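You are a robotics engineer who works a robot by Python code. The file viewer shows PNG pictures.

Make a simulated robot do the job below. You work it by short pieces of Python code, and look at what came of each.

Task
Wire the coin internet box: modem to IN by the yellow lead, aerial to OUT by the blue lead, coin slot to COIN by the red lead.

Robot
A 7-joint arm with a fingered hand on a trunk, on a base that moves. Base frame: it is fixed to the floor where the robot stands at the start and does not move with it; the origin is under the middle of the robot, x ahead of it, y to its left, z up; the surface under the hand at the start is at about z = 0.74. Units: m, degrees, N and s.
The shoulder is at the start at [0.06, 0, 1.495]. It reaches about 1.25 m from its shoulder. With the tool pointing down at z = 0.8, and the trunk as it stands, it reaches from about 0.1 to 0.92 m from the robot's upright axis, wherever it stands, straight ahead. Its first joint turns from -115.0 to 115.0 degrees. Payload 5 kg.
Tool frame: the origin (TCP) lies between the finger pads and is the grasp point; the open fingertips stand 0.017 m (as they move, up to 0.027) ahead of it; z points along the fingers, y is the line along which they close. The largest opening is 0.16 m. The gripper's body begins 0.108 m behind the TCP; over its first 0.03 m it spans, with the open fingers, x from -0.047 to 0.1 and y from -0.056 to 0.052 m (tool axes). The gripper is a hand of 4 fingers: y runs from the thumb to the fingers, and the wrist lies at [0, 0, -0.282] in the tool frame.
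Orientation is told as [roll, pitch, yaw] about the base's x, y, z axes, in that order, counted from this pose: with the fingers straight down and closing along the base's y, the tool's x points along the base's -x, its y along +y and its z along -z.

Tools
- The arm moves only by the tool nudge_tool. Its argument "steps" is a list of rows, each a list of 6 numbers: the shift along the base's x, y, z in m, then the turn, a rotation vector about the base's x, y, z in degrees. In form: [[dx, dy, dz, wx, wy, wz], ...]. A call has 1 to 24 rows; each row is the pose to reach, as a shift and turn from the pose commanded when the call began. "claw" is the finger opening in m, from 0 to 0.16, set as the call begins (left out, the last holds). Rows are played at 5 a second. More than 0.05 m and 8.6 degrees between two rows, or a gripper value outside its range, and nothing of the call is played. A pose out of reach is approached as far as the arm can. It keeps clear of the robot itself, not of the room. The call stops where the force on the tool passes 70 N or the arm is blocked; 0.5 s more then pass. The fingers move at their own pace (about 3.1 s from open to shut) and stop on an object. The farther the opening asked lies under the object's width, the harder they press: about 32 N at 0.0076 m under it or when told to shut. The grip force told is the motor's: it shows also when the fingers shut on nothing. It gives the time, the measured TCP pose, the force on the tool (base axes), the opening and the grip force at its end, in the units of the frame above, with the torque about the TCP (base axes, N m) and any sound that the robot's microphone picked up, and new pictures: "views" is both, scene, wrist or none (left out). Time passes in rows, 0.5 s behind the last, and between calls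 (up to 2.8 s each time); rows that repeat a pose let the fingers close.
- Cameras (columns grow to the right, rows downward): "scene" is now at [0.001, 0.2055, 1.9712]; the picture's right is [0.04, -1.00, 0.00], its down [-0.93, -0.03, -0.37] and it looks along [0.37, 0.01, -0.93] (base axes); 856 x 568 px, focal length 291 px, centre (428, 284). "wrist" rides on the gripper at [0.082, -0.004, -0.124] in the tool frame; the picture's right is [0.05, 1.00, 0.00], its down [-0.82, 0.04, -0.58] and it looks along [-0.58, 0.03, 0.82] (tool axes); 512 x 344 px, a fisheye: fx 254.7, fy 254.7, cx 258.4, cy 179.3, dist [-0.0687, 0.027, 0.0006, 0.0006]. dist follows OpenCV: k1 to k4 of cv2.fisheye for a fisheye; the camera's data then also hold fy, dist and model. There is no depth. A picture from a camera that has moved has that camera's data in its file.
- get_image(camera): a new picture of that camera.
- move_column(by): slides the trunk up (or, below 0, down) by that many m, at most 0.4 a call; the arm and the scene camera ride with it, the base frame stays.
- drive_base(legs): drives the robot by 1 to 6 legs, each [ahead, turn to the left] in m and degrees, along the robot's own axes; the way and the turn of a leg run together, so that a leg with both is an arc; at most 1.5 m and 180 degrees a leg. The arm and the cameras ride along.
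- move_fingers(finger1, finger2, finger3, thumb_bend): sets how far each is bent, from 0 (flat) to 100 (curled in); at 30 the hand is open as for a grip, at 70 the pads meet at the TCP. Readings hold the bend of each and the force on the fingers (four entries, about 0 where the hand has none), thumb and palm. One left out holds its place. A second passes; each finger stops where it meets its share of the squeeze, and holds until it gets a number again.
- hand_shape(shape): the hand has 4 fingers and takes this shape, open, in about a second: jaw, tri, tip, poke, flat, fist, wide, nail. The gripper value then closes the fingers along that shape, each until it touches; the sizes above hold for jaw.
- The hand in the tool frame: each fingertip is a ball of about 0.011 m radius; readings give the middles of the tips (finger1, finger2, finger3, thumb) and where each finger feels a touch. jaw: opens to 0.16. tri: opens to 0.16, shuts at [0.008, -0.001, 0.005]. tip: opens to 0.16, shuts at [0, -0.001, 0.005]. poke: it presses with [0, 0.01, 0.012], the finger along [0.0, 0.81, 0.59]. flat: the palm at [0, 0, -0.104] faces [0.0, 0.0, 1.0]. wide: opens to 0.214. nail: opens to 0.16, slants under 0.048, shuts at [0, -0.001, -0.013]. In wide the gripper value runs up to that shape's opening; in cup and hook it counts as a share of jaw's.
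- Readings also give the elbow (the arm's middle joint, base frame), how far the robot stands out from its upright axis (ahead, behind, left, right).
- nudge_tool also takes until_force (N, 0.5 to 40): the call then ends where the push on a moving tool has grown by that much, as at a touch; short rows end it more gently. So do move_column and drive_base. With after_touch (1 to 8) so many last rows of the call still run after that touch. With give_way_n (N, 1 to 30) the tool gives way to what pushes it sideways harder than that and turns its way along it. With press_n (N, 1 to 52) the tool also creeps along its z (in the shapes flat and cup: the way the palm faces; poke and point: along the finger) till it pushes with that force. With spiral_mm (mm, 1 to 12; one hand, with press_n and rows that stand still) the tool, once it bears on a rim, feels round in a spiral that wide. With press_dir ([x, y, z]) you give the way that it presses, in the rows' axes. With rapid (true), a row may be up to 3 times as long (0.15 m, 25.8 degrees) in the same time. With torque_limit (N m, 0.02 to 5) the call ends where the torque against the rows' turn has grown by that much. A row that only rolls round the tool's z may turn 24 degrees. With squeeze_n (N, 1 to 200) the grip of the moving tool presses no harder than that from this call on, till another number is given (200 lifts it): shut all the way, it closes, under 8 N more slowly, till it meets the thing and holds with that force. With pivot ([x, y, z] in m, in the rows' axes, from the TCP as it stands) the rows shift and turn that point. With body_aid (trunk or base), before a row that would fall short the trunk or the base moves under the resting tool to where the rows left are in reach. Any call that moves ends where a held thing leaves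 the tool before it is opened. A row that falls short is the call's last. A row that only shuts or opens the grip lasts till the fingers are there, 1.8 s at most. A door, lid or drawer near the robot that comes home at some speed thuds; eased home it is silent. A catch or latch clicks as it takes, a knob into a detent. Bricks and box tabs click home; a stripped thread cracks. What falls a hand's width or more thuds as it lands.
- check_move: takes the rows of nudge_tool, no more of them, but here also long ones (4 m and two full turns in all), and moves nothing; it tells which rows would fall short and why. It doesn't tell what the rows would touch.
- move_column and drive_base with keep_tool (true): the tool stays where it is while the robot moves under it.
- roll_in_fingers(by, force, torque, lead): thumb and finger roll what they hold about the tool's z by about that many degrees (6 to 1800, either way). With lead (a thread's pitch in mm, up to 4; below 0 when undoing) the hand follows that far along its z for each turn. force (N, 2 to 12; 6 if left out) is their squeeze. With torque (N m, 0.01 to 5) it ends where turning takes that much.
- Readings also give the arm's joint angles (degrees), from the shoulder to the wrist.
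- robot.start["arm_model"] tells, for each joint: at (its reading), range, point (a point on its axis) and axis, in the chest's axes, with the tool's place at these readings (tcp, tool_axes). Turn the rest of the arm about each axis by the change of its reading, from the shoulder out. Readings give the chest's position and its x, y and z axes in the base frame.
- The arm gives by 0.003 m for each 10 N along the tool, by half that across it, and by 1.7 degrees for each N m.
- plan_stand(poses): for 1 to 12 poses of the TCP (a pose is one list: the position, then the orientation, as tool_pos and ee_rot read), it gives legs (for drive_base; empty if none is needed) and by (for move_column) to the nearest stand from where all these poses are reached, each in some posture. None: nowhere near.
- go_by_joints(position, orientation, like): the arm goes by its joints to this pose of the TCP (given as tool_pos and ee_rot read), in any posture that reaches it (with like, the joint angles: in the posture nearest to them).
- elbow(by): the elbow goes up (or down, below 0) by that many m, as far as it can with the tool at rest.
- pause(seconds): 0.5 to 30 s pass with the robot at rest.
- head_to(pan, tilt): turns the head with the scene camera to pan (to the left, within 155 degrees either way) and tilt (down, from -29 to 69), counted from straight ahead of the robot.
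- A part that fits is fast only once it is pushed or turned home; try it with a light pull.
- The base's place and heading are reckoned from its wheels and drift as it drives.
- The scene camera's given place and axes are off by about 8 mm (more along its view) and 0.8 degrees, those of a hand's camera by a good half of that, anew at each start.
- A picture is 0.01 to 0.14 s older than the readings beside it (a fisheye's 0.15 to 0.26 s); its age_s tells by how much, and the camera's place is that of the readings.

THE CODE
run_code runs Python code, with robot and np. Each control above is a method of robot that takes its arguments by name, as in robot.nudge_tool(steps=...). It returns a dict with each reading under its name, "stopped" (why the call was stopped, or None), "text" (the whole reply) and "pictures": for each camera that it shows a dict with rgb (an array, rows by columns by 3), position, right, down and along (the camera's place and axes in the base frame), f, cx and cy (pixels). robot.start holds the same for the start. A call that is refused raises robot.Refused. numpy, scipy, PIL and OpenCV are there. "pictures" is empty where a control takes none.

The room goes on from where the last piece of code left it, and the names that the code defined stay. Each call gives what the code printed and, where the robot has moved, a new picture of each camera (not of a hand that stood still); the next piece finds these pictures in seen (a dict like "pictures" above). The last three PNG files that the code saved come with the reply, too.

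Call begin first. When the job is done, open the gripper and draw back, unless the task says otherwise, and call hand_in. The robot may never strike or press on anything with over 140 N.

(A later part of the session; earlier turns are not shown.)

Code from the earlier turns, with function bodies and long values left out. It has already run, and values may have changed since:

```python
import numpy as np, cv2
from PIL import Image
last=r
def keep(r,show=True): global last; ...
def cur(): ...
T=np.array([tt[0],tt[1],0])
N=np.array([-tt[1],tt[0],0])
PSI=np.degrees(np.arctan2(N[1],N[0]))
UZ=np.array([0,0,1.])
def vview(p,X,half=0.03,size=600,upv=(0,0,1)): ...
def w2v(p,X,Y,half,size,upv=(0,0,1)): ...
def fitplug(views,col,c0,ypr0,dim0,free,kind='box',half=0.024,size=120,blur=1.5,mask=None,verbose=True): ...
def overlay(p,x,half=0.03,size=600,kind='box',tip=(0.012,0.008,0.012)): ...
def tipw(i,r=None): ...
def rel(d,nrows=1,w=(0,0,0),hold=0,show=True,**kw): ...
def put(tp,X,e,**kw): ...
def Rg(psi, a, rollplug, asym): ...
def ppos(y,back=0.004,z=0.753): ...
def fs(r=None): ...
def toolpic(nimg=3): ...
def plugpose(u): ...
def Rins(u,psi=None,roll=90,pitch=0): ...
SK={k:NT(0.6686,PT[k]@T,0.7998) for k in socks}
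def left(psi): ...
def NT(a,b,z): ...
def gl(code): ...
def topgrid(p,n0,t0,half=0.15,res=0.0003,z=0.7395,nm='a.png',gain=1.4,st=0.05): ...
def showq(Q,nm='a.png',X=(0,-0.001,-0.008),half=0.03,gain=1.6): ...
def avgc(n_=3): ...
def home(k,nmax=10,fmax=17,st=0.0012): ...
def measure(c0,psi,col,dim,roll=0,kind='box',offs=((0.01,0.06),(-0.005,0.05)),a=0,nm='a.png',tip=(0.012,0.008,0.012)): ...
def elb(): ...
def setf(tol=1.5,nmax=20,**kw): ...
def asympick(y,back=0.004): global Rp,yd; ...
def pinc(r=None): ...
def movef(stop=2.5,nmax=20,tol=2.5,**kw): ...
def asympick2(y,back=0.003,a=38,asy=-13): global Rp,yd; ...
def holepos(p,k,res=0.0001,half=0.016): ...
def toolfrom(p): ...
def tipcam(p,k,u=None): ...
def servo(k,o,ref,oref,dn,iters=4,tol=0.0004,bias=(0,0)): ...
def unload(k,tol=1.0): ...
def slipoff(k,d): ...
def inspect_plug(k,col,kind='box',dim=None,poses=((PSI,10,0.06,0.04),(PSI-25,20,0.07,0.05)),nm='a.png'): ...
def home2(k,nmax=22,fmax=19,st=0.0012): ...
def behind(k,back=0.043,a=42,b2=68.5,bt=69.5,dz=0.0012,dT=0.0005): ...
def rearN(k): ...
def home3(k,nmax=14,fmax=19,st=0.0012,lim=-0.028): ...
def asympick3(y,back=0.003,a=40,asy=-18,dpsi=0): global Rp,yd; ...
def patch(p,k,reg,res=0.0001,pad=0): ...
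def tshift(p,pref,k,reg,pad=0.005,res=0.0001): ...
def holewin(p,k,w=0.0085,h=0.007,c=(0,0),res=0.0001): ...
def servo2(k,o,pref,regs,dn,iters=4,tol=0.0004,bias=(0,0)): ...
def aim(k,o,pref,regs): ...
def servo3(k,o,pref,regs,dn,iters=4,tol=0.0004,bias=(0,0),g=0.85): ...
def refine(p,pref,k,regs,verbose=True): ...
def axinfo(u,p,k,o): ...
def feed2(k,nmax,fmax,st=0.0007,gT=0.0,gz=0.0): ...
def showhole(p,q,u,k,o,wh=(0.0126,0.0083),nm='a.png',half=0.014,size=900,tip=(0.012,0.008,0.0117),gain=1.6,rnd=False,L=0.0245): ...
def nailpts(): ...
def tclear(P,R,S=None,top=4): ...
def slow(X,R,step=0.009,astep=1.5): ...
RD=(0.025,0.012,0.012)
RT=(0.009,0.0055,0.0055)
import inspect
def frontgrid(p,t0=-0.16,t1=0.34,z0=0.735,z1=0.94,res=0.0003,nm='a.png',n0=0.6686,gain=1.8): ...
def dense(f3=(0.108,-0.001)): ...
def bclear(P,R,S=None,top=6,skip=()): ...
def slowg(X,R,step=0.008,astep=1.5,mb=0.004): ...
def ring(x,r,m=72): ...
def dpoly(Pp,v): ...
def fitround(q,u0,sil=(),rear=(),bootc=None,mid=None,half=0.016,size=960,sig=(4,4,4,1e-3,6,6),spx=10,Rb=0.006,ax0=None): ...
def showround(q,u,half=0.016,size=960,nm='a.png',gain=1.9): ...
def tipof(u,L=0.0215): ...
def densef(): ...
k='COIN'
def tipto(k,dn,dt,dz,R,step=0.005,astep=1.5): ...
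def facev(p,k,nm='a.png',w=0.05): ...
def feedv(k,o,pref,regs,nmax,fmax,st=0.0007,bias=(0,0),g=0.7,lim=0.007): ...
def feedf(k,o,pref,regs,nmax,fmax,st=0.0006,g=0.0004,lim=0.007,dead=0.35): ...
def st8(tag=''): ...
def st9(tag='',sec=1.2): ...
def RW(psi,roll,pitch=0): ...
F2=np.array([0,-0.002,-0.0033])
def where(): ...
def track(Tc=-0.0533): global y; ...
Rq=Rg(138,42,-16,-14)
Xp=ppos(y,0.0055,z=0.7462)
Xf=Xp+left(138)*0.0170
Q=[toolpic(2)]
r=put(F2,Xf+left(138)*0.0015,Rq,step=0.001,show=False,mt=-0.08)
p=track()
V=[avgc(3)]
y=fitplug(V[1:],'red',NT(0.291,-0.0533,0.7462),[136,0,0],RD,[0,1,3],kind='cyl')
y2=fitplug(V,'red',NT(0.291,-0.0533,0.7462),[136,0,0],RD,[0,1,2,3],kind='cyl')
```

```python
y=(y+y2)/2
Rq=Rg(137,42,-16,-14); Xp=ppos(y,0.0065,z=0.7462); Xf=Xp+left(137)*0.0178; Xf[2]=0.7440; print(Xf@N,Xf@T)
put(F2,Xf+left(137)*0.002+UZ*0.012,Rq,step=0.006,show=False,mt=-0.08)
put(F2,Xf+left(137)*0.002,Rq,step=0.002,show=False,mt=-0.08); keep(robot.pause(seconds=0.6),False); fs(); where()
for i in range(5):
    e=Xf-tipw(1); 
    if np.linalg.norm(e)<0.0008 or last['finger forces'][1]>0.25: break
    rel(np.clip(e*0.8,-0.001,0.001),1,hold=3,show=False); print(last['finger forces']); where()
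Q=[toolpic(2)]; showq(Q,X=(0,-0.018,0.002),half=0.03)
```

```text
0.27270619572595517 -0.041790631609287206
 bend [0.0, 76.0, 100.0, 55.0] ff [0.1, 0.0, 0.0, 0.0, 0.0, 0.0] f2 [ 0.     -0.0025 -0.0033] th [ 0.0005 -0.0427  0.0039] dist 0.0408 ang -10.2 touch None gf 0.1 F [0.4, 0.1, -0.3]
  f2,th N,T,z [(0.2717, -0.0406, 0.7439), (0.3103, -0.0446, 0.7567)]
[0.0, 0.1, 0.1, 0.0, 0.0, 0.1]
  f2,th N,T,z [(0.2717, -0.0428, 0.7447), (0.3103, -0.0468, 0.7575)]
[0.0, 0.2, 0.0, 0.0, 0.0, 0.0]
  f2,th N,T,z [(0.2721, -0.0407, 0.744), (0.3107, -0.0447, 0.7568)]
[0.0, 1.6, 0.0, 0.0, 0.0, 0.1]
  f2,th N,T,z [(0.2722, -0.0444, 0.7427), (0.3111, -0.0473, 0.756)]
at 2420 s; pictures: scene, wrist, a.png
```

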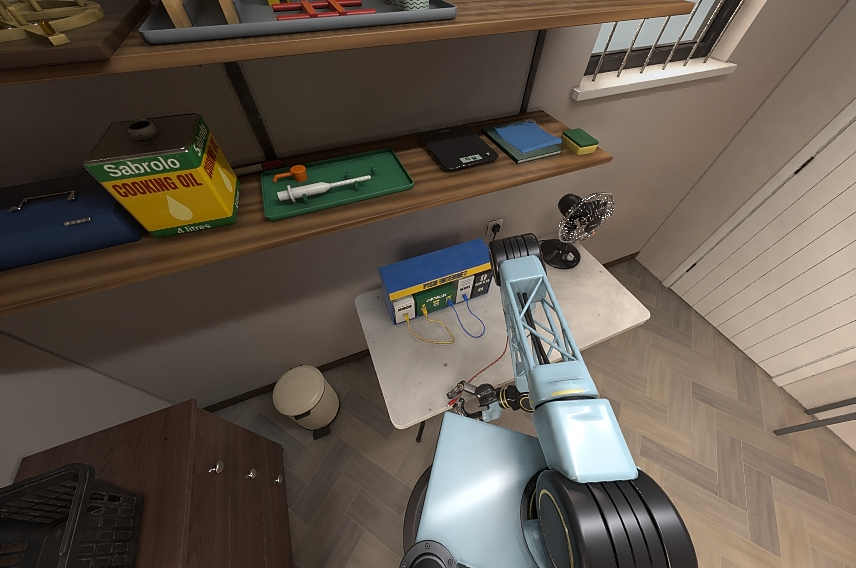

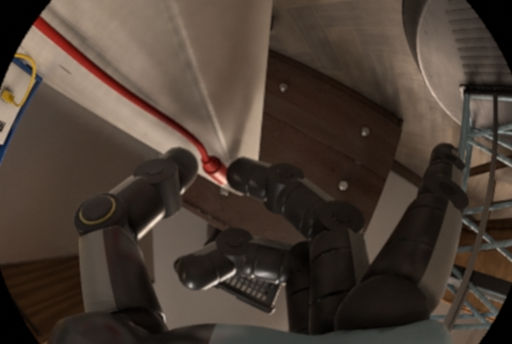

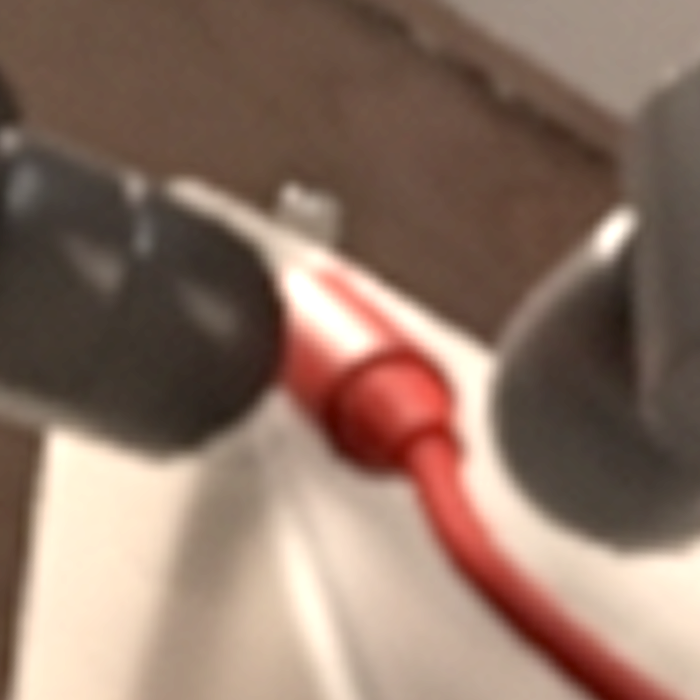

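```python
for i in range(4):
    rel(-N*0.0004+UZ*0.0004,1,hold=3,show=False); fs(); where()
    if last['finger forces'][1]<0.4: break
Q=[toolpic(2)]
r=robot.move_fingers(thumb_bend=72); keep(r,False); fs()
for i in range(3):
    keep(robot.pause(seconds=0.6),False); fs()
where(); Q.append(toolpic(2)); showq(Q,X=(0,-0.018,0.002),half=0.03)
```

```text
bend [0.0, 76.0, 100.0, 55.0] ff [0.0, 1.7, 0.0, 0.0, 0.0, 0.0] f2 [-0.0004 -0.002  -0.0024] th [ 0.0005 -0.0427  0.0039] dist 0.0412 ang -8.8 touch [None, [0.0062, -0.0071, 0.0094], None, None] gf 0.5 F [-1.5, -1.7, -0.6]
  f2,th N,T,z [(0.2719, -0.0441, 0.743), (0.3107, -0.0471, 0.7563)]
 bend [0.0, 76.0, 100.0, 55.0] ff [0.1, 0.0, 0.0, 0.0, 0.1, 0.0] f2 [-0.0003 -0.0014 -0.0029] th [ 0.0005 -0.0427  0.0039] dist 0.0419 ang -9.3 touch None gf 0.1 F [-0.1, 0.5, -0.4]
  f2,th N,T,z [(0.2721, -0.0434, 0.7436), (0.3116, -0.0468, 0.7569)]
 bend [0.0, 75.0, 100.0, 64.0] ff [0.0, 2.7, 0.0, 0.0, 6.2, 0.0] f2 [-0.0001 -0.0018 -0.0021] th [ 0.0002 -0.0311  0.0065] dist 0.0305 ang -16.4 touch [None, [0.001, -0.0087, 0.0017], None, [0.0031, -0.0261, 0.0098]] gf 4.9 F [1.7, 0.5, 5.1]
 bend [0.0, 75.0, 100.0, 64.0] ff [0.0, 4.0, 0.0, 0.0, 8.1, 0.1] f2 [-0.0001 -0.0018 -0.0021] th [ 0.0002 -0.0311  0.0065] dist 0.0305 ang -16.4 touch [None, [0.0, -0.0082, 0.0028], None, [0.0026, -0.0253, 0.0102]] gf 5.5 F [2.8, -0.7, 5.3]
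 bend [0.0, 75.0, 100.0, 64.0] ff [0.0, 4.0, 0.0, 0.0, 8.1, 0.0] f2 [-0.0001 -0.0018 -0.0021] th [ 0.     -0.0303  0.0081] dist 0.0303 ang -19.7 touch [None, [-0.0003, -0.0083, 0.0026], None, [0.0024, -0.0248, 0.0108]] gf 6.6 F [1.8, -0.3, 5.2]
 bend [0.0, 75.0, 100.0, 64.0] ff [0.1, 4.0, 0.1, 0.1, 8.1, 0.1] f2 [-0.0001 -0.0018 -0.0021] th [ 0.     -0.0303  0.0081] dist 0.0303 ang -19.7 touch [None, [0.0, -0.0082, 0.003], None, [0.003, -0.025, 0.0098]] gf 6.1 F [1.6, -0.4, 5.0]
  f2,th N,T,z [(0.2733, -0.0421, 0.7454), (0.3022, -0.0486, 0.7516)]
at 2425 s; pictures: scene, wrist, a.png
```

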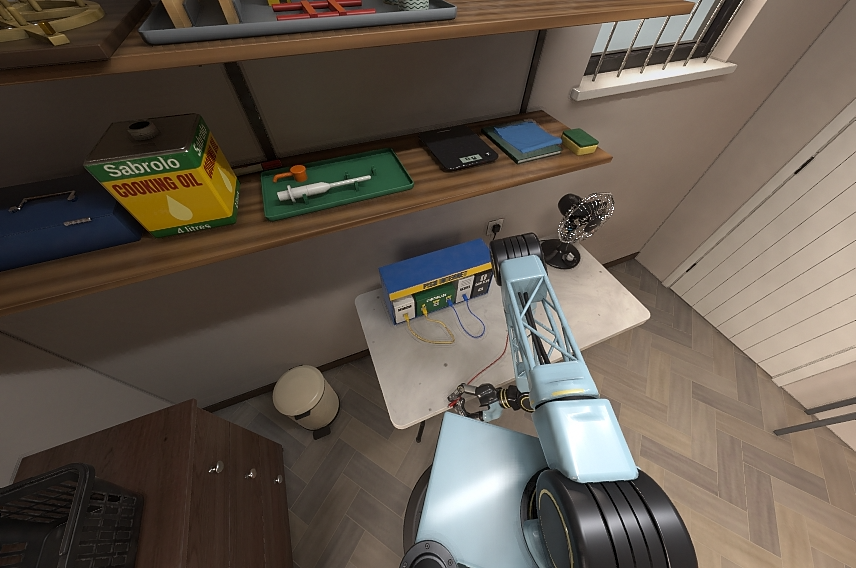

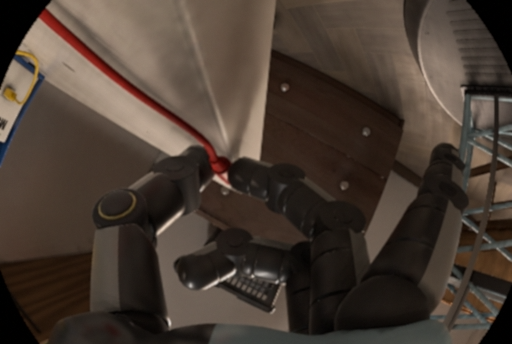

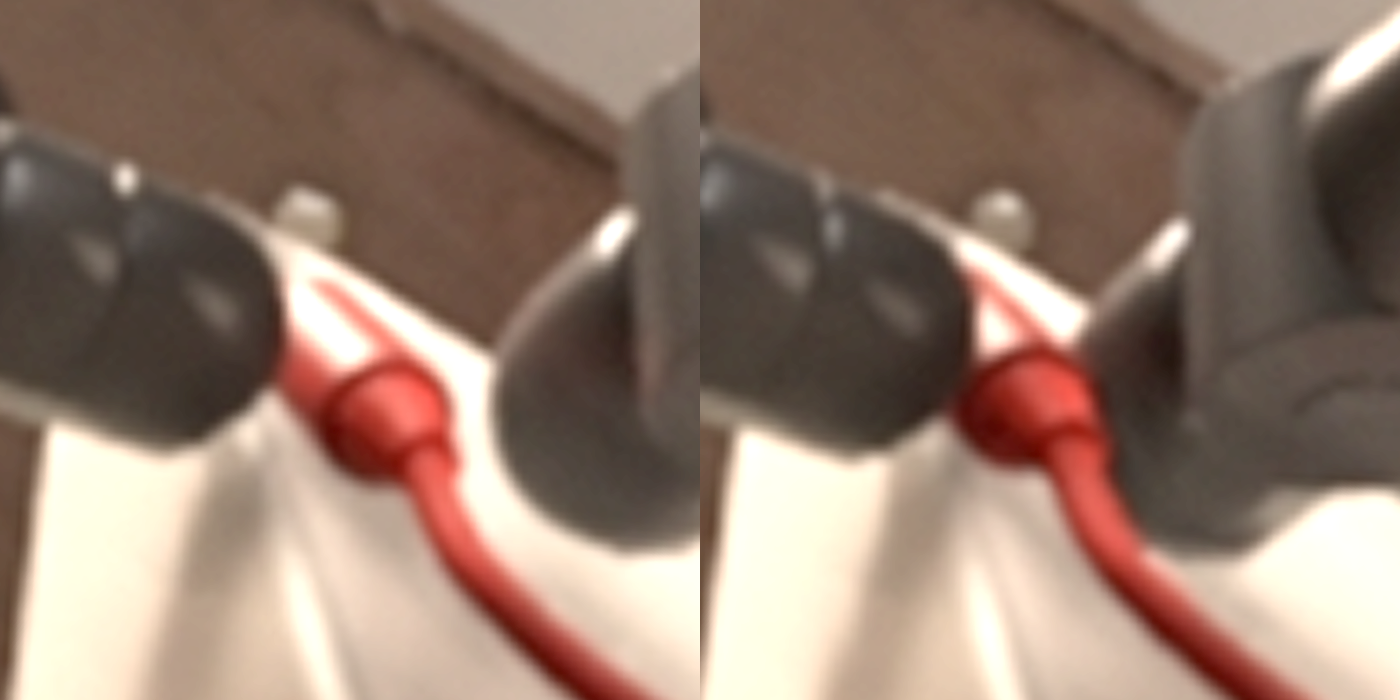

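```python
Q=[]
for i in range(9):
    r=rel([0,0,0.001],1,hold=2,show=False); fs()
    if i in(3,): Q.append(toolpic(2))
    if last['finger forces'][1]<0.3: break
where(); Q.append(toolpic(2)); showq(Q,X=(0,-0.018,0.002),half=0.03)
```

```text
bend [0.0, 75.0, 100.0, 64.0] ff [0.0, 4.5, 0.1, 0.0, 7.6, 0.0] f2 [-0.0001 -0.0018 -0.0021] th [ 0.     -0.0303  0.0081] dist 0.0303 ang -19.7 touch [None, [-0.0004, -0.0073, 0.0035], None, [0.0029, -0.024, 0.0101]] gf 6.6 F [2.2, -0.4, 4.2]
 bend [0.0, 75.0, 100.0, 65.0] ff [0.0, 5.0, 0.1, 0.0, 6.4, 0.1] f2 [-0.0001 -0.0018 -0.0021] th [ 0.0004 -0.0302  0.0081] dist 0.0302 ang -19.8 touch [None, [-0.0002, -0.0081, 0.0042], None, [0.0025, -0.0221, 0.0071]] gf 5.8 F [1.2, 0.0, 1.4]
 bend [0.0, 75.0, 100.0, 65.0] ff [0.1, 5.6, 0.1, 0.0, 5.4, 0.1] f2 [ 0.0001  0.0007 -0.0012] th [ 0.0004 -0.0302  0.0081] dist 0.0323 ang -16.8 touch [None, [0.0001, -0.0068, 0.0025], None, [0.001, -0.0188, 0.0053]] gf 4.7 F [0.8, -0.4, 0.4]
 bend [0.0, 75.0, 100.0, 65.0] ff [0.0, 5.3, 0.1, 0.1, 5.4, 0.0] f2 [ 0.0001  0.0007 -0.0012] th [ 0.0004 -0.0302  0.0081] dist 0.0323 ang -16.8 touch [None, [-0.0002, -0.0063, 0.0029], None, [0.0019, -0.0191, 0.0046]] gf 5.2 F [0.6, 0.0, 0.1]
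 bend [0.0, 75.0, 100.0, 65.0] ff [0.0, 5.5, 0.0, 0.0, 5.4, 0.1] f2 [ 0.0001  0.0007 -0.0012] th [ 0.0004 -0.0302  0.0081] dist 0.0323 ang -16.8 touch [None, [0.0001, -0.0073, 0.0029], None, [0.001, -0.0191, 0.0053]] gf 5.7 F [-0.4, 0.5, 0.8]
 bend [0.0, 75.0, 100.0, 65.0] ff [0.0, 5.4, 0.0, 0.0, 5.4, 0.0] f2 [ 0.0001  0.0007 -0.0012] th [ 0.0004 -0.0302  0.0081] dist 0.0323 ang -16.8 touch [None, [-0.0001, -0.0069, 0.0025], None, [0.0015, -0.0195, 0.0052]] gf 5.0 F [-0.3, 0.7, 0.0]
 bend [0.0, 75.0, 100.0, 65.0] ff [0.0, 5.3, 0.1, 0.0, 5.3, 0.0] f2 [ 0.0001  0.0007 -0.0012] th [ 0.0004 -0.0302  0.0081] dist 0.0323 ang -16.8 touch [None, [0.0007, -0.0071, 0.0029], None, [0.0011, -0.0192, 0.0048]] gf 5.2 F [-0.2, -0.4, 0.0]
 bend [0.0, 75.0, 100.0, 65.0] ff [0.0, 5.4, 0.1, 0.0, 5.4, 0.0] f2 [ 0.0001  0.0007 -0.0012] th [ 0.0004 -0.0302  0.0081] dist 0.0323 ang -16.8 touch [None, [0.0003, -0.0064, 0.0034], None, [0.0002, -0.0191, 0.0053]] gf 5.6 F [-1.1, 0.7, 0.4]
 bend [0.0, 75.0, 100.0, 65.0] ff [0.0, 5.4, 0.0, 0.0, 5.4, 0.0] f2 [ 0.0001  0.0007 -0.0012] th [ 0.0004 -0.0302  0.0081] dist 0.0323 ang -16.8 touch [None, [0.0005, -0.0071, 0.0031], None, [0.0014, -0.0192, 0.0051]] gf 5.1 F [-0.3, -0.2, 0.0]
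  f2,th N,T,z [(0.2716, -0.0457, 0.751), (0.3024, -0.0515, 0.7585)]
at 2431 s; pictures: scene, wrist, a.png
```

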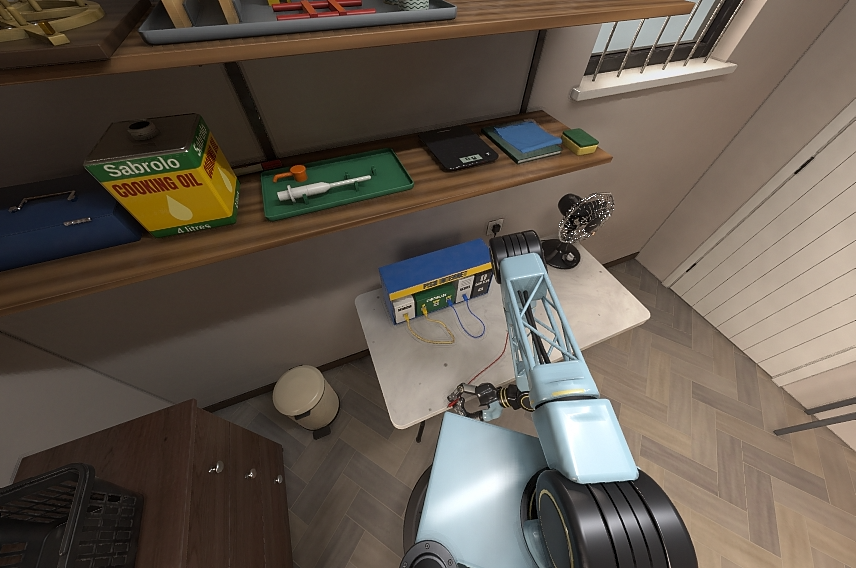

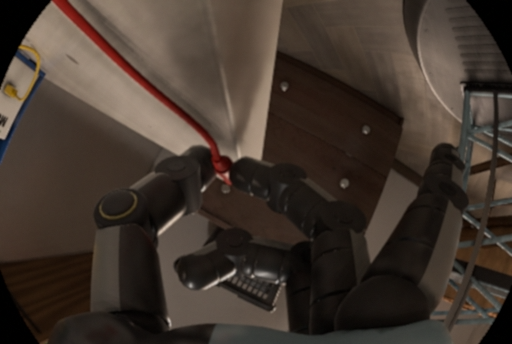

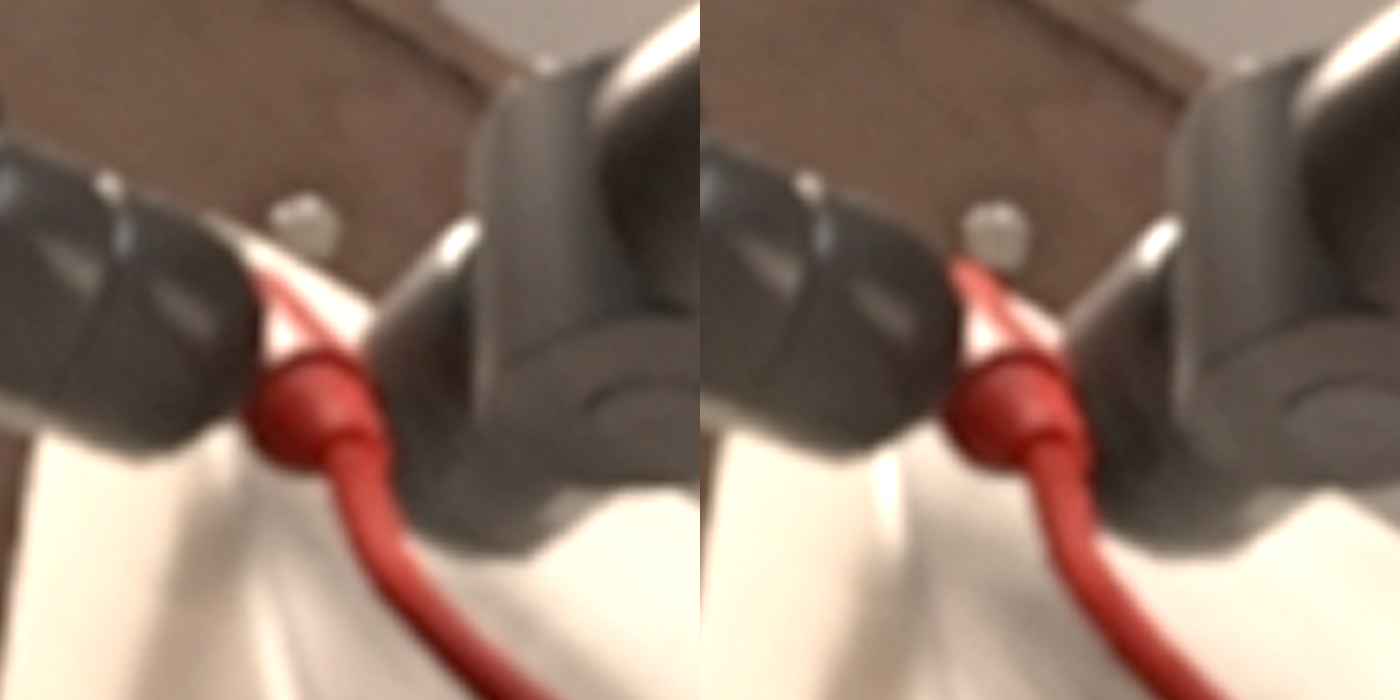

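```python
GP=np.array([0.0008,-0.013,0.004]); P,R=cur(); X=P+R@GP
slowg(X+UZ*0.015+N*0.012,Rg(133,42,-8,-14),step=0.003)
slowg(NT(0.325,-0.045,0.78),Rg(122,42,15,-14),step=0.004)
slowg(NT(0.41,-0.03,0.785),Rg(95,42,15,-14))
slowg(NT(0.49,0.02,0.805),Rg(65,42,15,-14))
slowg(NT(0.565,0.051,0.815),Rg(PSI,42,15,-14))
tt=[]
for i in range(12):
    r=robot.pause(seconds=0.5); tt.append([r['touch'][1],r['touch'][3]])
keep(r,False); tm=np.array(tt).mean(0); print(tm,np.linalg.norm(tm[0]-tm[1]))
q=toolpic(8); XV=np.array([0.001,-0.013,0.005])
im=vview(q,XV,0.016,960,(-1,0,0)).astype(float)
a=np.clip(255*(im/255*1.9)**0.9,0,255).astype(np.uint8)
g2=np.clip((im[...,1]-10)/60*255,0,255).astype(np.uint8)
Image.fromarray(np.hstack([a,np.dstack([g2]*3)])).save('a.png')
```

```text
bend [0.0, 75.0, 100.0, 65.0] ff [0.0, 5.5, 0.0, 0.0, 5.3, 0.0] f2 [ 0.0001  0.0007 -0.0012] th [ 0.0004 -0.0302  0.0081] dist 0.0323 ang -16.8 touch [None, [0.0003, -0.0068, 0.0034], None, [0.0013, -0.0195, 0.0057]] gf 5.5 F [0.3, -0.2, -0.4]
elbow N,T,z 0.411 0.103 1.37 joints [-21.3, 82.5, -14.7, 126.7, -72.9, -67.3, -145.9]
 bend [0.0, 75.0, 100.0, 65.0] ff [0.0, 5.4, 0.0, 0.0, 5.3, 0.1] f2 [ 0.0001  0.0007 -0.0012] th [ 0.0004 -0.0302  0.0081] dist 0.0323 ang -16.8 touch [None, [-0.0001, -0.0071, 0.0027], None, [0.0008, -0.0195, 0.0046]] gf 5.1 F [-1.1, -0.2, -0.4]
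elbow N,T,z 0.416 0.06 1.436 joints [-26.4, 74.7, -14.6, 124.8, -81.2, -55.2, -107.8]
 bend [0.0, 75.0, 100.0, 65.0] ff [0.1, 5.3, 0.1, 0.1, 5.4, 0.1] f2 [ 0.0001  0.0007 -0.0012] th [ 0.0004 -0.0302  0.0081] dist 0.0323 ang -16.8 touch [None, [0.0003, -0.0066, 0.0025], None, [0.0005, -0.019, 0.0055]] gf 5.5 F [0.1, 0.4, -0.8]
elbow N,T,z 0.407 0.08 1.45 joints [-23.1, 72.9, -8.3, 126.1, -58.9, -56.2, -101.8]
 bend [0.0, 75.0, 100.0, 65.0] ff [0.0, 5.3, 0.0, 0.1, 5.2, 0.0] f2 [ 0.0001  0.0007 -0.0012] th [ 0.0004 -0.0302  0.0081] dist 0.0323 ang -16.8 touch [None, [0.0, -0.0072, 0.0031], None, [0.0009, -0.0187, 0.0055]] gf 5.1 F [-0.2, -0.1, -0.7]
elbow N,T,z 0.403 0.08 1.478 joints [-22.6, 69.3, -3.7, 126.2, -34.7, -54.9, -91.6]
 bend [0.0, 75.0, 100.0, 65.0] ff [0.0, 5.2, 0.0, 0.0, 5.3, 0.0] f2 [ 0.0001  0.0007 -0.0012] th [ 0.0004 -0.0302  0.0081] dist 0.0323 ang -16.8 touch [None, [0.0001, -0.0078, 0.0029], None, [0.0013, -0.0191, 0.0054]] gf 5.1 F [0.3, 0.2, 0.0]
elbow N,T,z 0.408 0.028 1.493 joints [-27.9, 67.6, 0.7, 121.1, -3.7, -49.5, -85.5]
[[ 0.0001 -0.0069  0.0029]
 [ 0.0011 -0.019   0.005 ]] 0.012288748241107934
at 2456 s; pictures: scene, wrist, a.png
```

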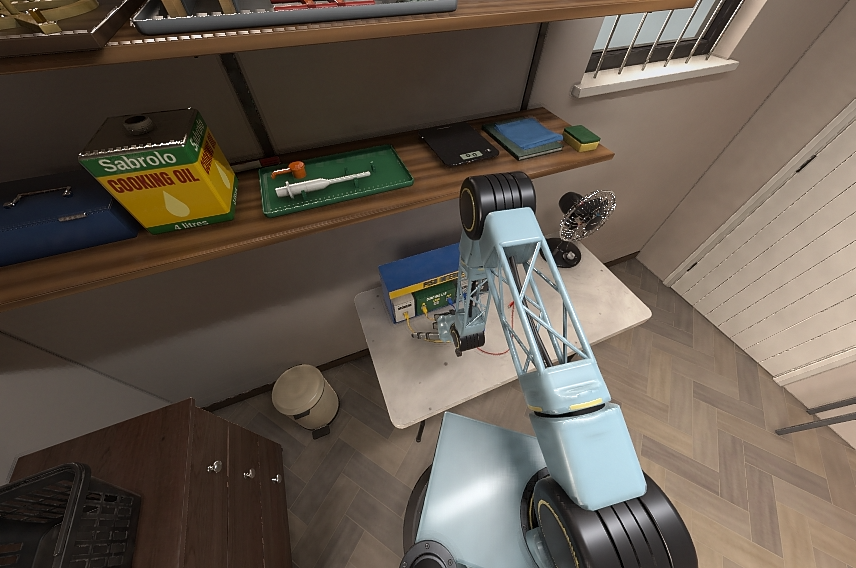

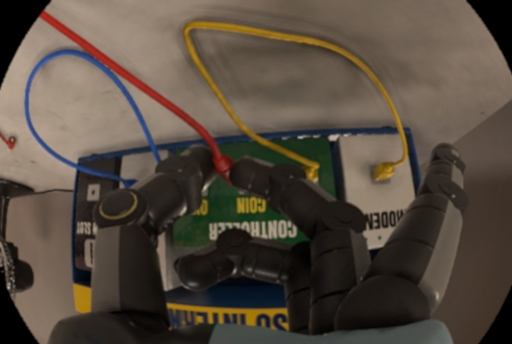

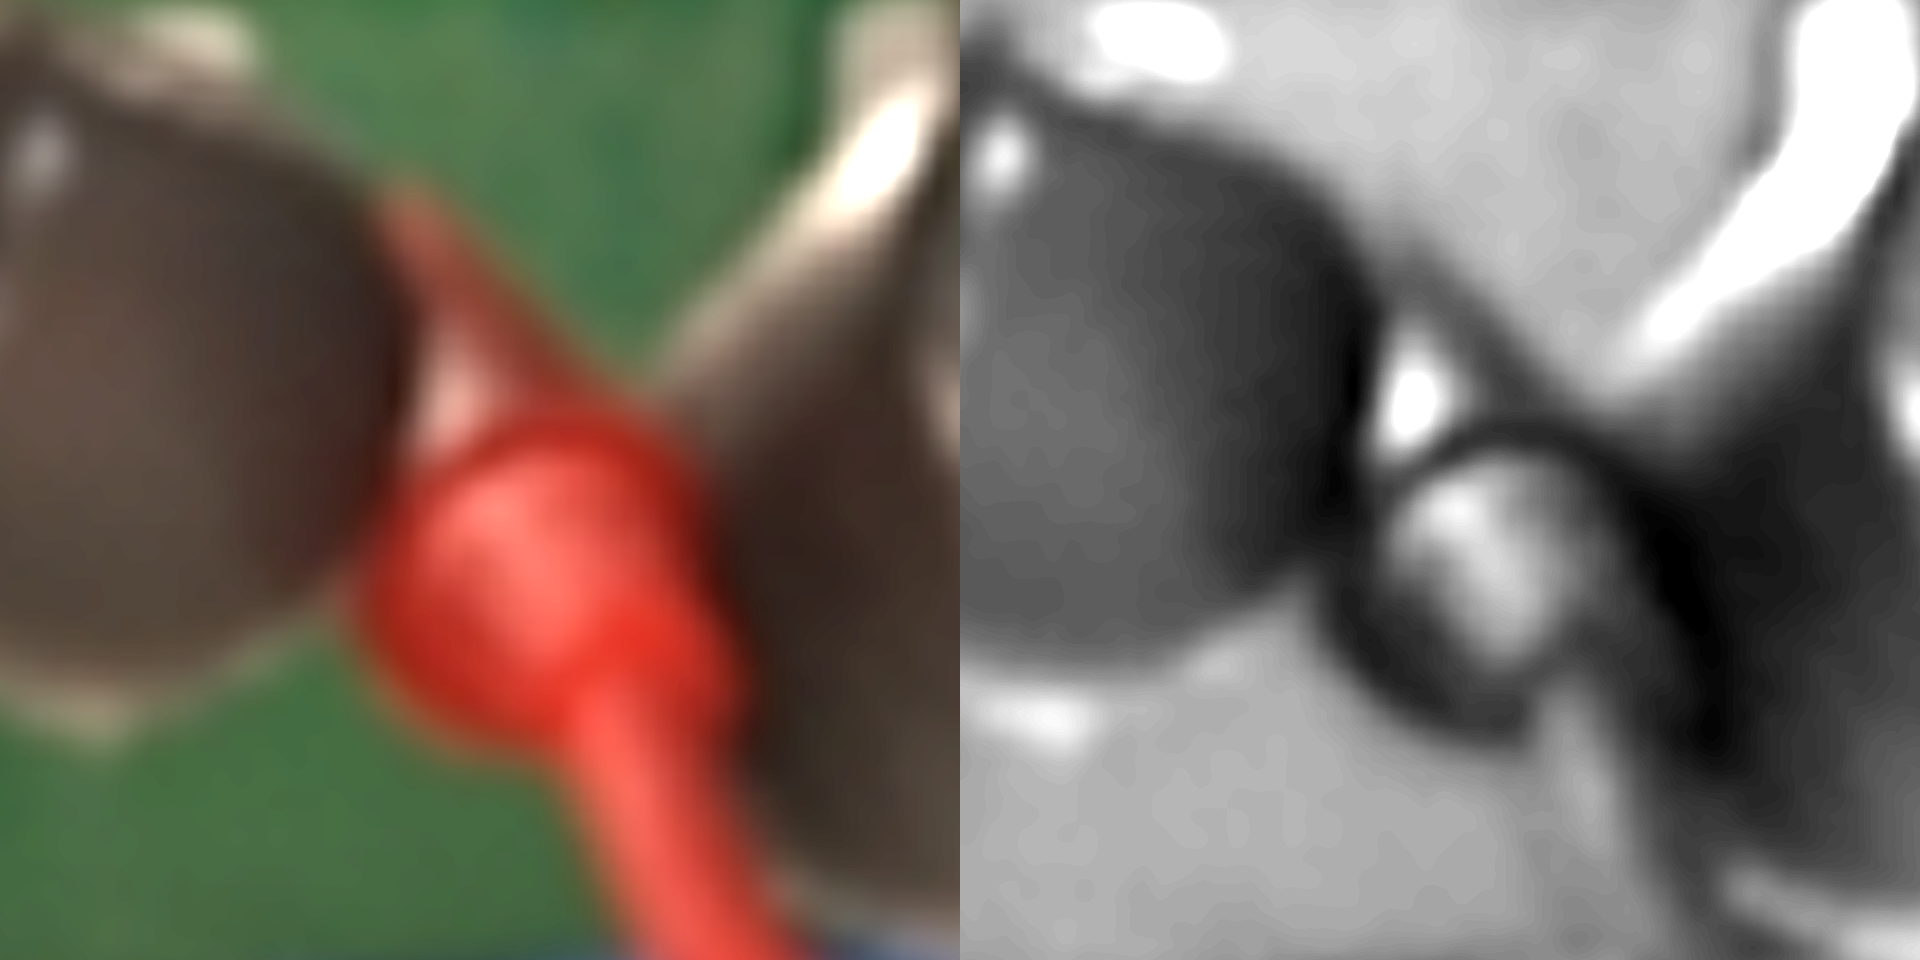

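```python
u0=np.array([-4.,-11,8,-14,42,0.])
uh=fitround(q,u0,sil=[(338,595),(390,705),(450,750),(510,760),(560,350),(500,290),(440,225),(400,192),(690,460)],rear=[(540,418),(440,462),(385,530),(368,610),(640,430),(480,738)],bootc=np.array([650,695]),mid=tm.mean(0),ax0=-0.0065,ez=0.0,Rb=0.0061)
c,R=plugpose(uh); d=tm[0]-tm[1]; print('axis',R[:,0],'angle to touch line',np.degrees(np.arcsin(R[:,0]@d/np.linalg.norm(d))))
showround(q,uh)
for roll in (0,5,10,15,20,30):
    R=Rins(uh,roll=roll); P=SK['COIN']+N*0.009-R@tipof(uh)
    print(roll,bclear(P,R,densef(),top=5),'f1 z',round((P+R@np.array(last['fingertips'][0]))[2],3))
```

```text
held [ -2.01 -11.61   8.27 -14.    40.2    4.36] sd [0.74 0.39 0.99 0.   0.97 1.81] res [-2.2  0.5  0.6  0.2 -1.1 -0.9 -0.2  0.5  0.  -0.4 -0.4 -0.1  0.1  0.1 -0.2  0.3  0.5  0.1  2.2  0.8  0.5 -0.2  0.1 -0.  -0.3  0.7] pinch along axis [-4.9  0.1  1.7]
axis [-0.7616  0.2295  0.606 ] angle to touch line 10.927327292745163
0 [(-5.2, 'pIN', 'm2'), (-4.1, 'bmodem', 'm1'), (-2.0, 'pmodem', 'd1'), (-0.7, 'bIN', 'm2'), (0.5, 'ctrl', 'pip3')] f1 z 0.772
5 [(-10.9, 'bmodem', 'd1'), (-9.3, 'pmodem', 'd1'), (-0.8, 'pIN', 'm2'), (0.5, 'ctrl', 'pip3'), (3.7, 'bIN', 'm2')] f1 z 0.784
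10 [(-16.0, 'pmodem', 'f1'), (-14.9, 'bmodem', 'd1'), (0.5, 'ctrl', 'pip3'), (2.7, 'pIN', 'dip2'), (4.0, 'comp', 'pip3')] f1 z 0.797
15 [(-9.5, 'pmodem', 'f1'), (-6.0, 'bmodem', 'f1'), (0.5, 'ctrl', 'pip3'), (3.9, 'comp', 'pip3'), (6.0, 'pIN', 'dip2')] f1 z 0.809
20 [(0.5, 'ctrl', 'pip3'), (2.9, 'pmodem', 'f1'), (3.9, 'comp', 'pip3'), (6.4, 'bmodem', 'f1'), (6.8, 'pOUT', 'thd')] f1 z 0.821
30 [(1.4, 'ctrl', 'pip3'), (3.1, 'bOUT', 'thumb p'), (3.9, 'comp', 'pip3'), (5.2, 'pOUT', 'thd'), (8.7, 'modem', 'f1')] f1 z 0.846
at 2456 s; pictures: a.png
```

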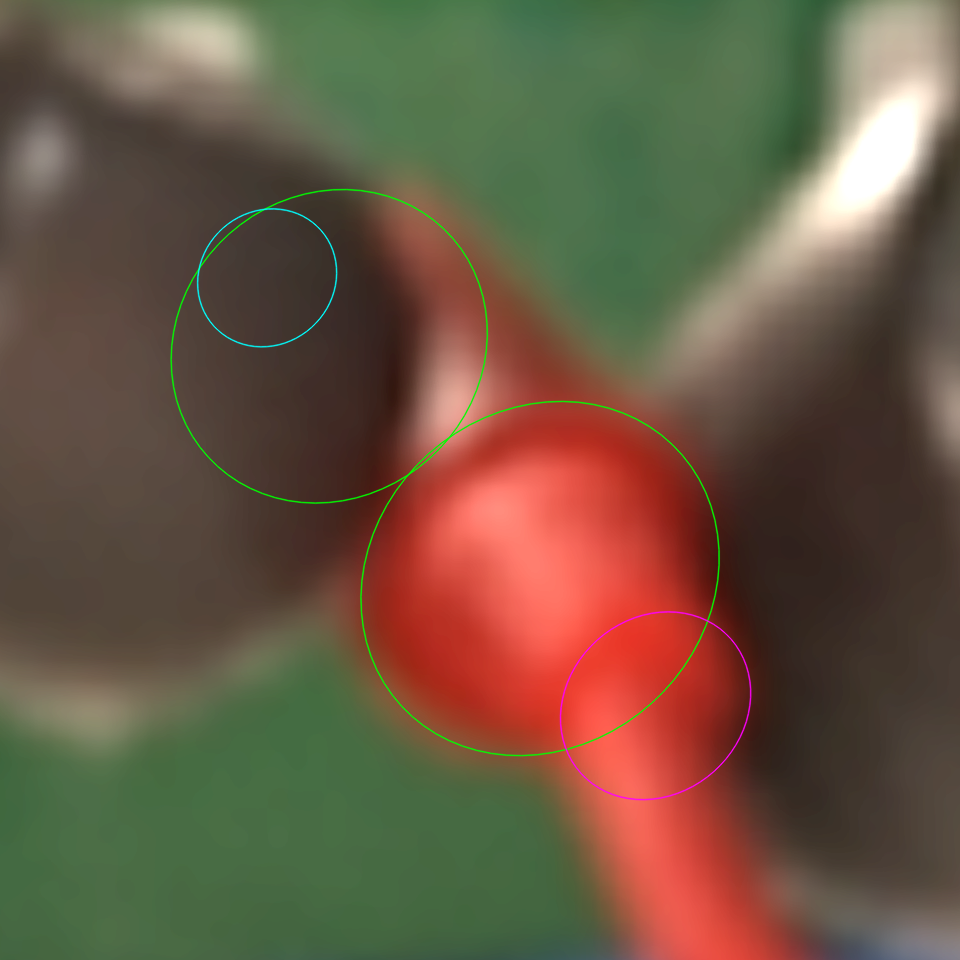

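```python
uh=fitround(q,u0,sil=[(345,600),(390,705),(450,750),(510,760),(560,355),(500,292),(440,225),(400,190),(385,184),(690,460)],rear=[(540,418),(440,462),(385,530),(368,610),(640,430),(480,738)],bootc=np.array([650,695]),mid=tm.mean(0),ax0=-0.0065,ez=0.0,Rb=0.0061)
print(w2v(q,XV,tipof(uh),0.016,960,(-1,0,0)))
RI=Rins(uh,roll=25); GP=uh[:3]/1000
tipto(k,-0.05,0,0.005,RI); tipto(k,-0.022,0,0.0,RI); tipto(k,-0.013,-0.006,-0.007,RI,step=0.003); elb()
p0=avgc(6); facev(p0,k); showround(toolpic(4),uh,nm='b.png')
```

```text
held [ -2.17 -11.48   8.3  -14.    39.77   5.01] sd [0.72 0.37 0.98 0.   0.86 1.72] res [-2.5  0.5  0.6  0.3 -1.5 -1.  -0.3  0.4  0.4  0.1 -0.4 -0.4 -0.1  0.1  0.1 -0.2  0.4  0.7  0.1  2.2  0.7  0.5 -0.1  0.1 -0.  -0.4  0.8] pinch along axis [-5.   0.1  1.7]
[[258.8791 269.5556]]
[(41.3, 'bIN', 'dip2'), (42.4, 'bOUT', 'th'), (42.5, 'bmodem', 'f1')]
 tip rel socket N,T,z mm -50.2 0.5 3.9  F N,T,z 0.2 0.3 -0.4  M -0.01 0.05 -0.04 ff [0.0, 5.3, 0.0, 0.0, 5.2, 0.0] snd []
[(20.8, 'bIN', 'dip2'), (21.4, 'bmodem', 'f1'), (21.7, 'bOUT', 'thumb d')]
 tip rel socket N,T,z mm -21.0 -0.3 0.1  F N,T,z -0.2 0.1 -0.2  M 0.03 0.01 -0.04 ff [0.0, 5.1, 0.0, 0.0, 5.3, 0.0] snd []
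[(9.3, 'bIN', 'dip2'), (10.7, 'pIN', 'dip2'), (12.1, 'bmodem', 'f1')]
 tip rel socket N,T,z mm -14.1 -6.9 -6.1  F N,T,z -0.3 -0.1 -0.3  M 0.0 0.0 0.0 ff [0.1, 5.3, 0.0, 0.0, 5.2, 0.0] snd []
elbow N,T,z 0.399 0.078 1.486 joints [-21.7, 68.8, 6.3, 110.3, -10.5, -34.4, -76.6]
at 2462 s; pictures: scene, wrist, a.png, b.png
```

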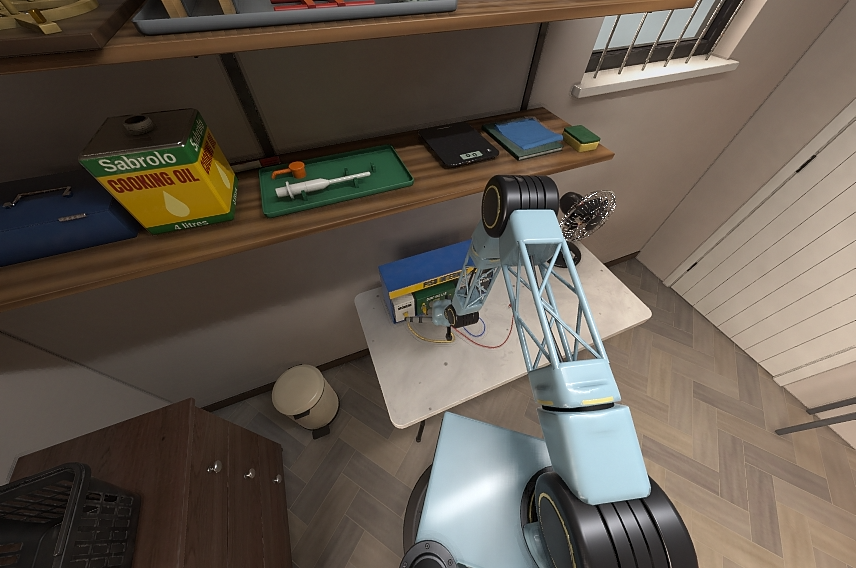

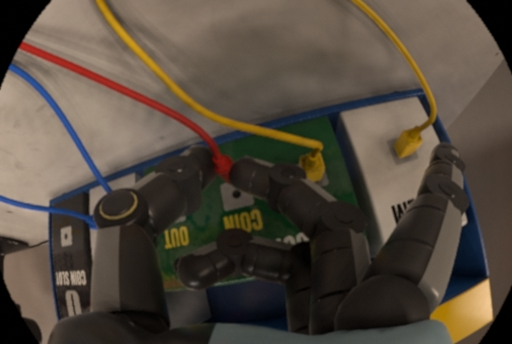

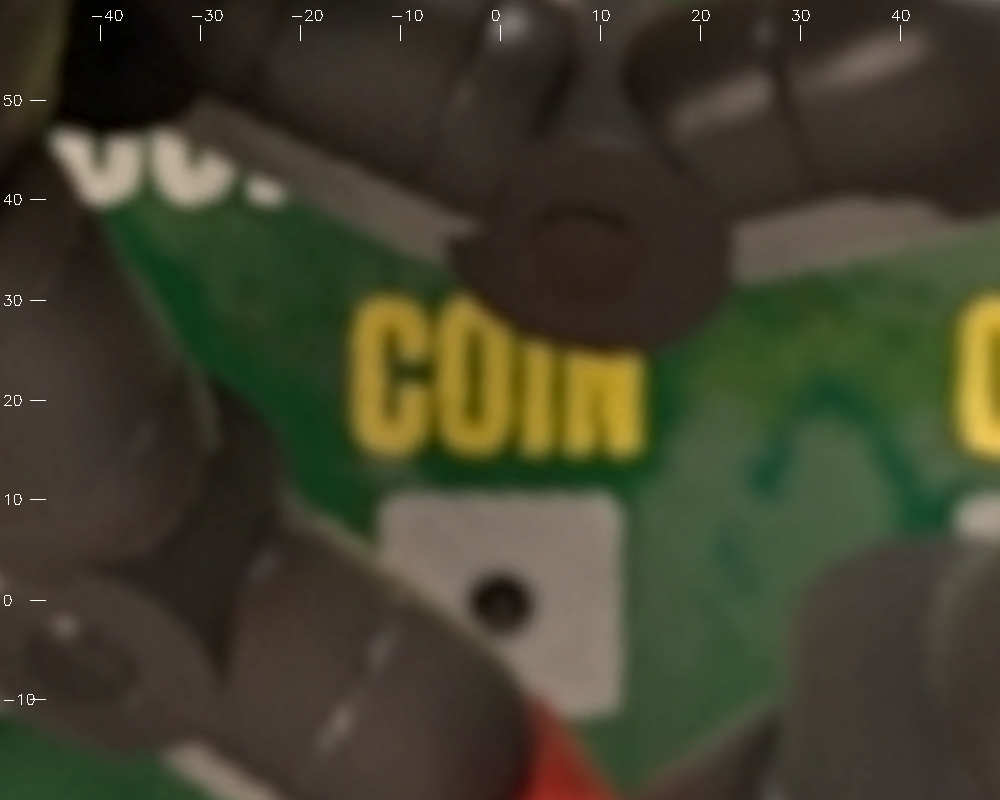

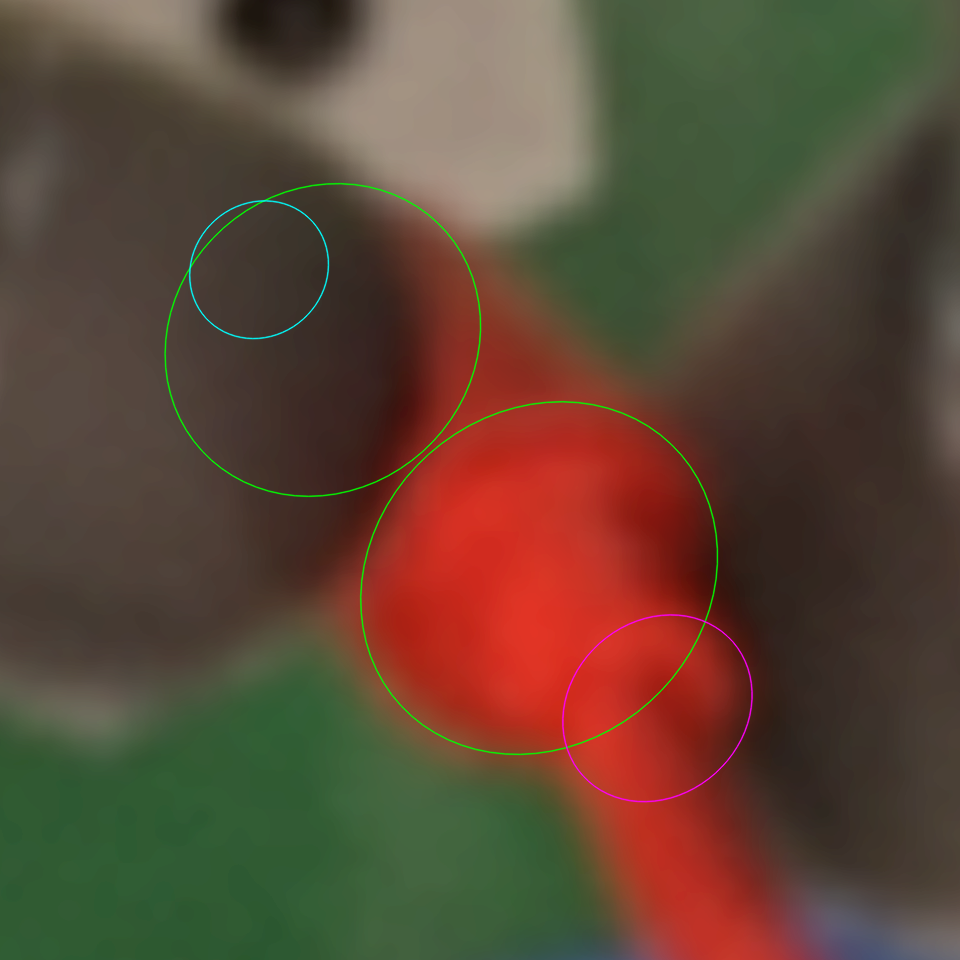

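```python
oo=holewin(p0,k,0.0042,0.0038,c=(0.0002,0))
src=inspect.getsource(refine).replace("z[:3]/2.0","z[:3]/1.0"); exec(src)
tipto(k,-0.005,0,0,RI,step=0.002); p1=avgc(3)
Image.fromarray(np.hstack([facev(p0,k,None,w=0.07),facev(p1,k,None,w=0.07)])).resize((2000,571)).save('a.png')
```

```text
COIN hole [-0.01 -0.38] size 6.0 5.8
[(10.4, 'bOUT', 'thd'), (13.7, 'ctrl', 'pip3'), (14.4, 'pIN', 'dip2')]
 tip rel socket N,T,z mm -4.5 1.0 -1.2  F N,T,z -0.4 -0.0 -0.4  M 0.0 -0.04 0.03 ff [0.1, 5.4, 0.1, 0.0, 5.3, 0.0] snd []
at 2465 s; pictures: scene, wrist, a.png
```

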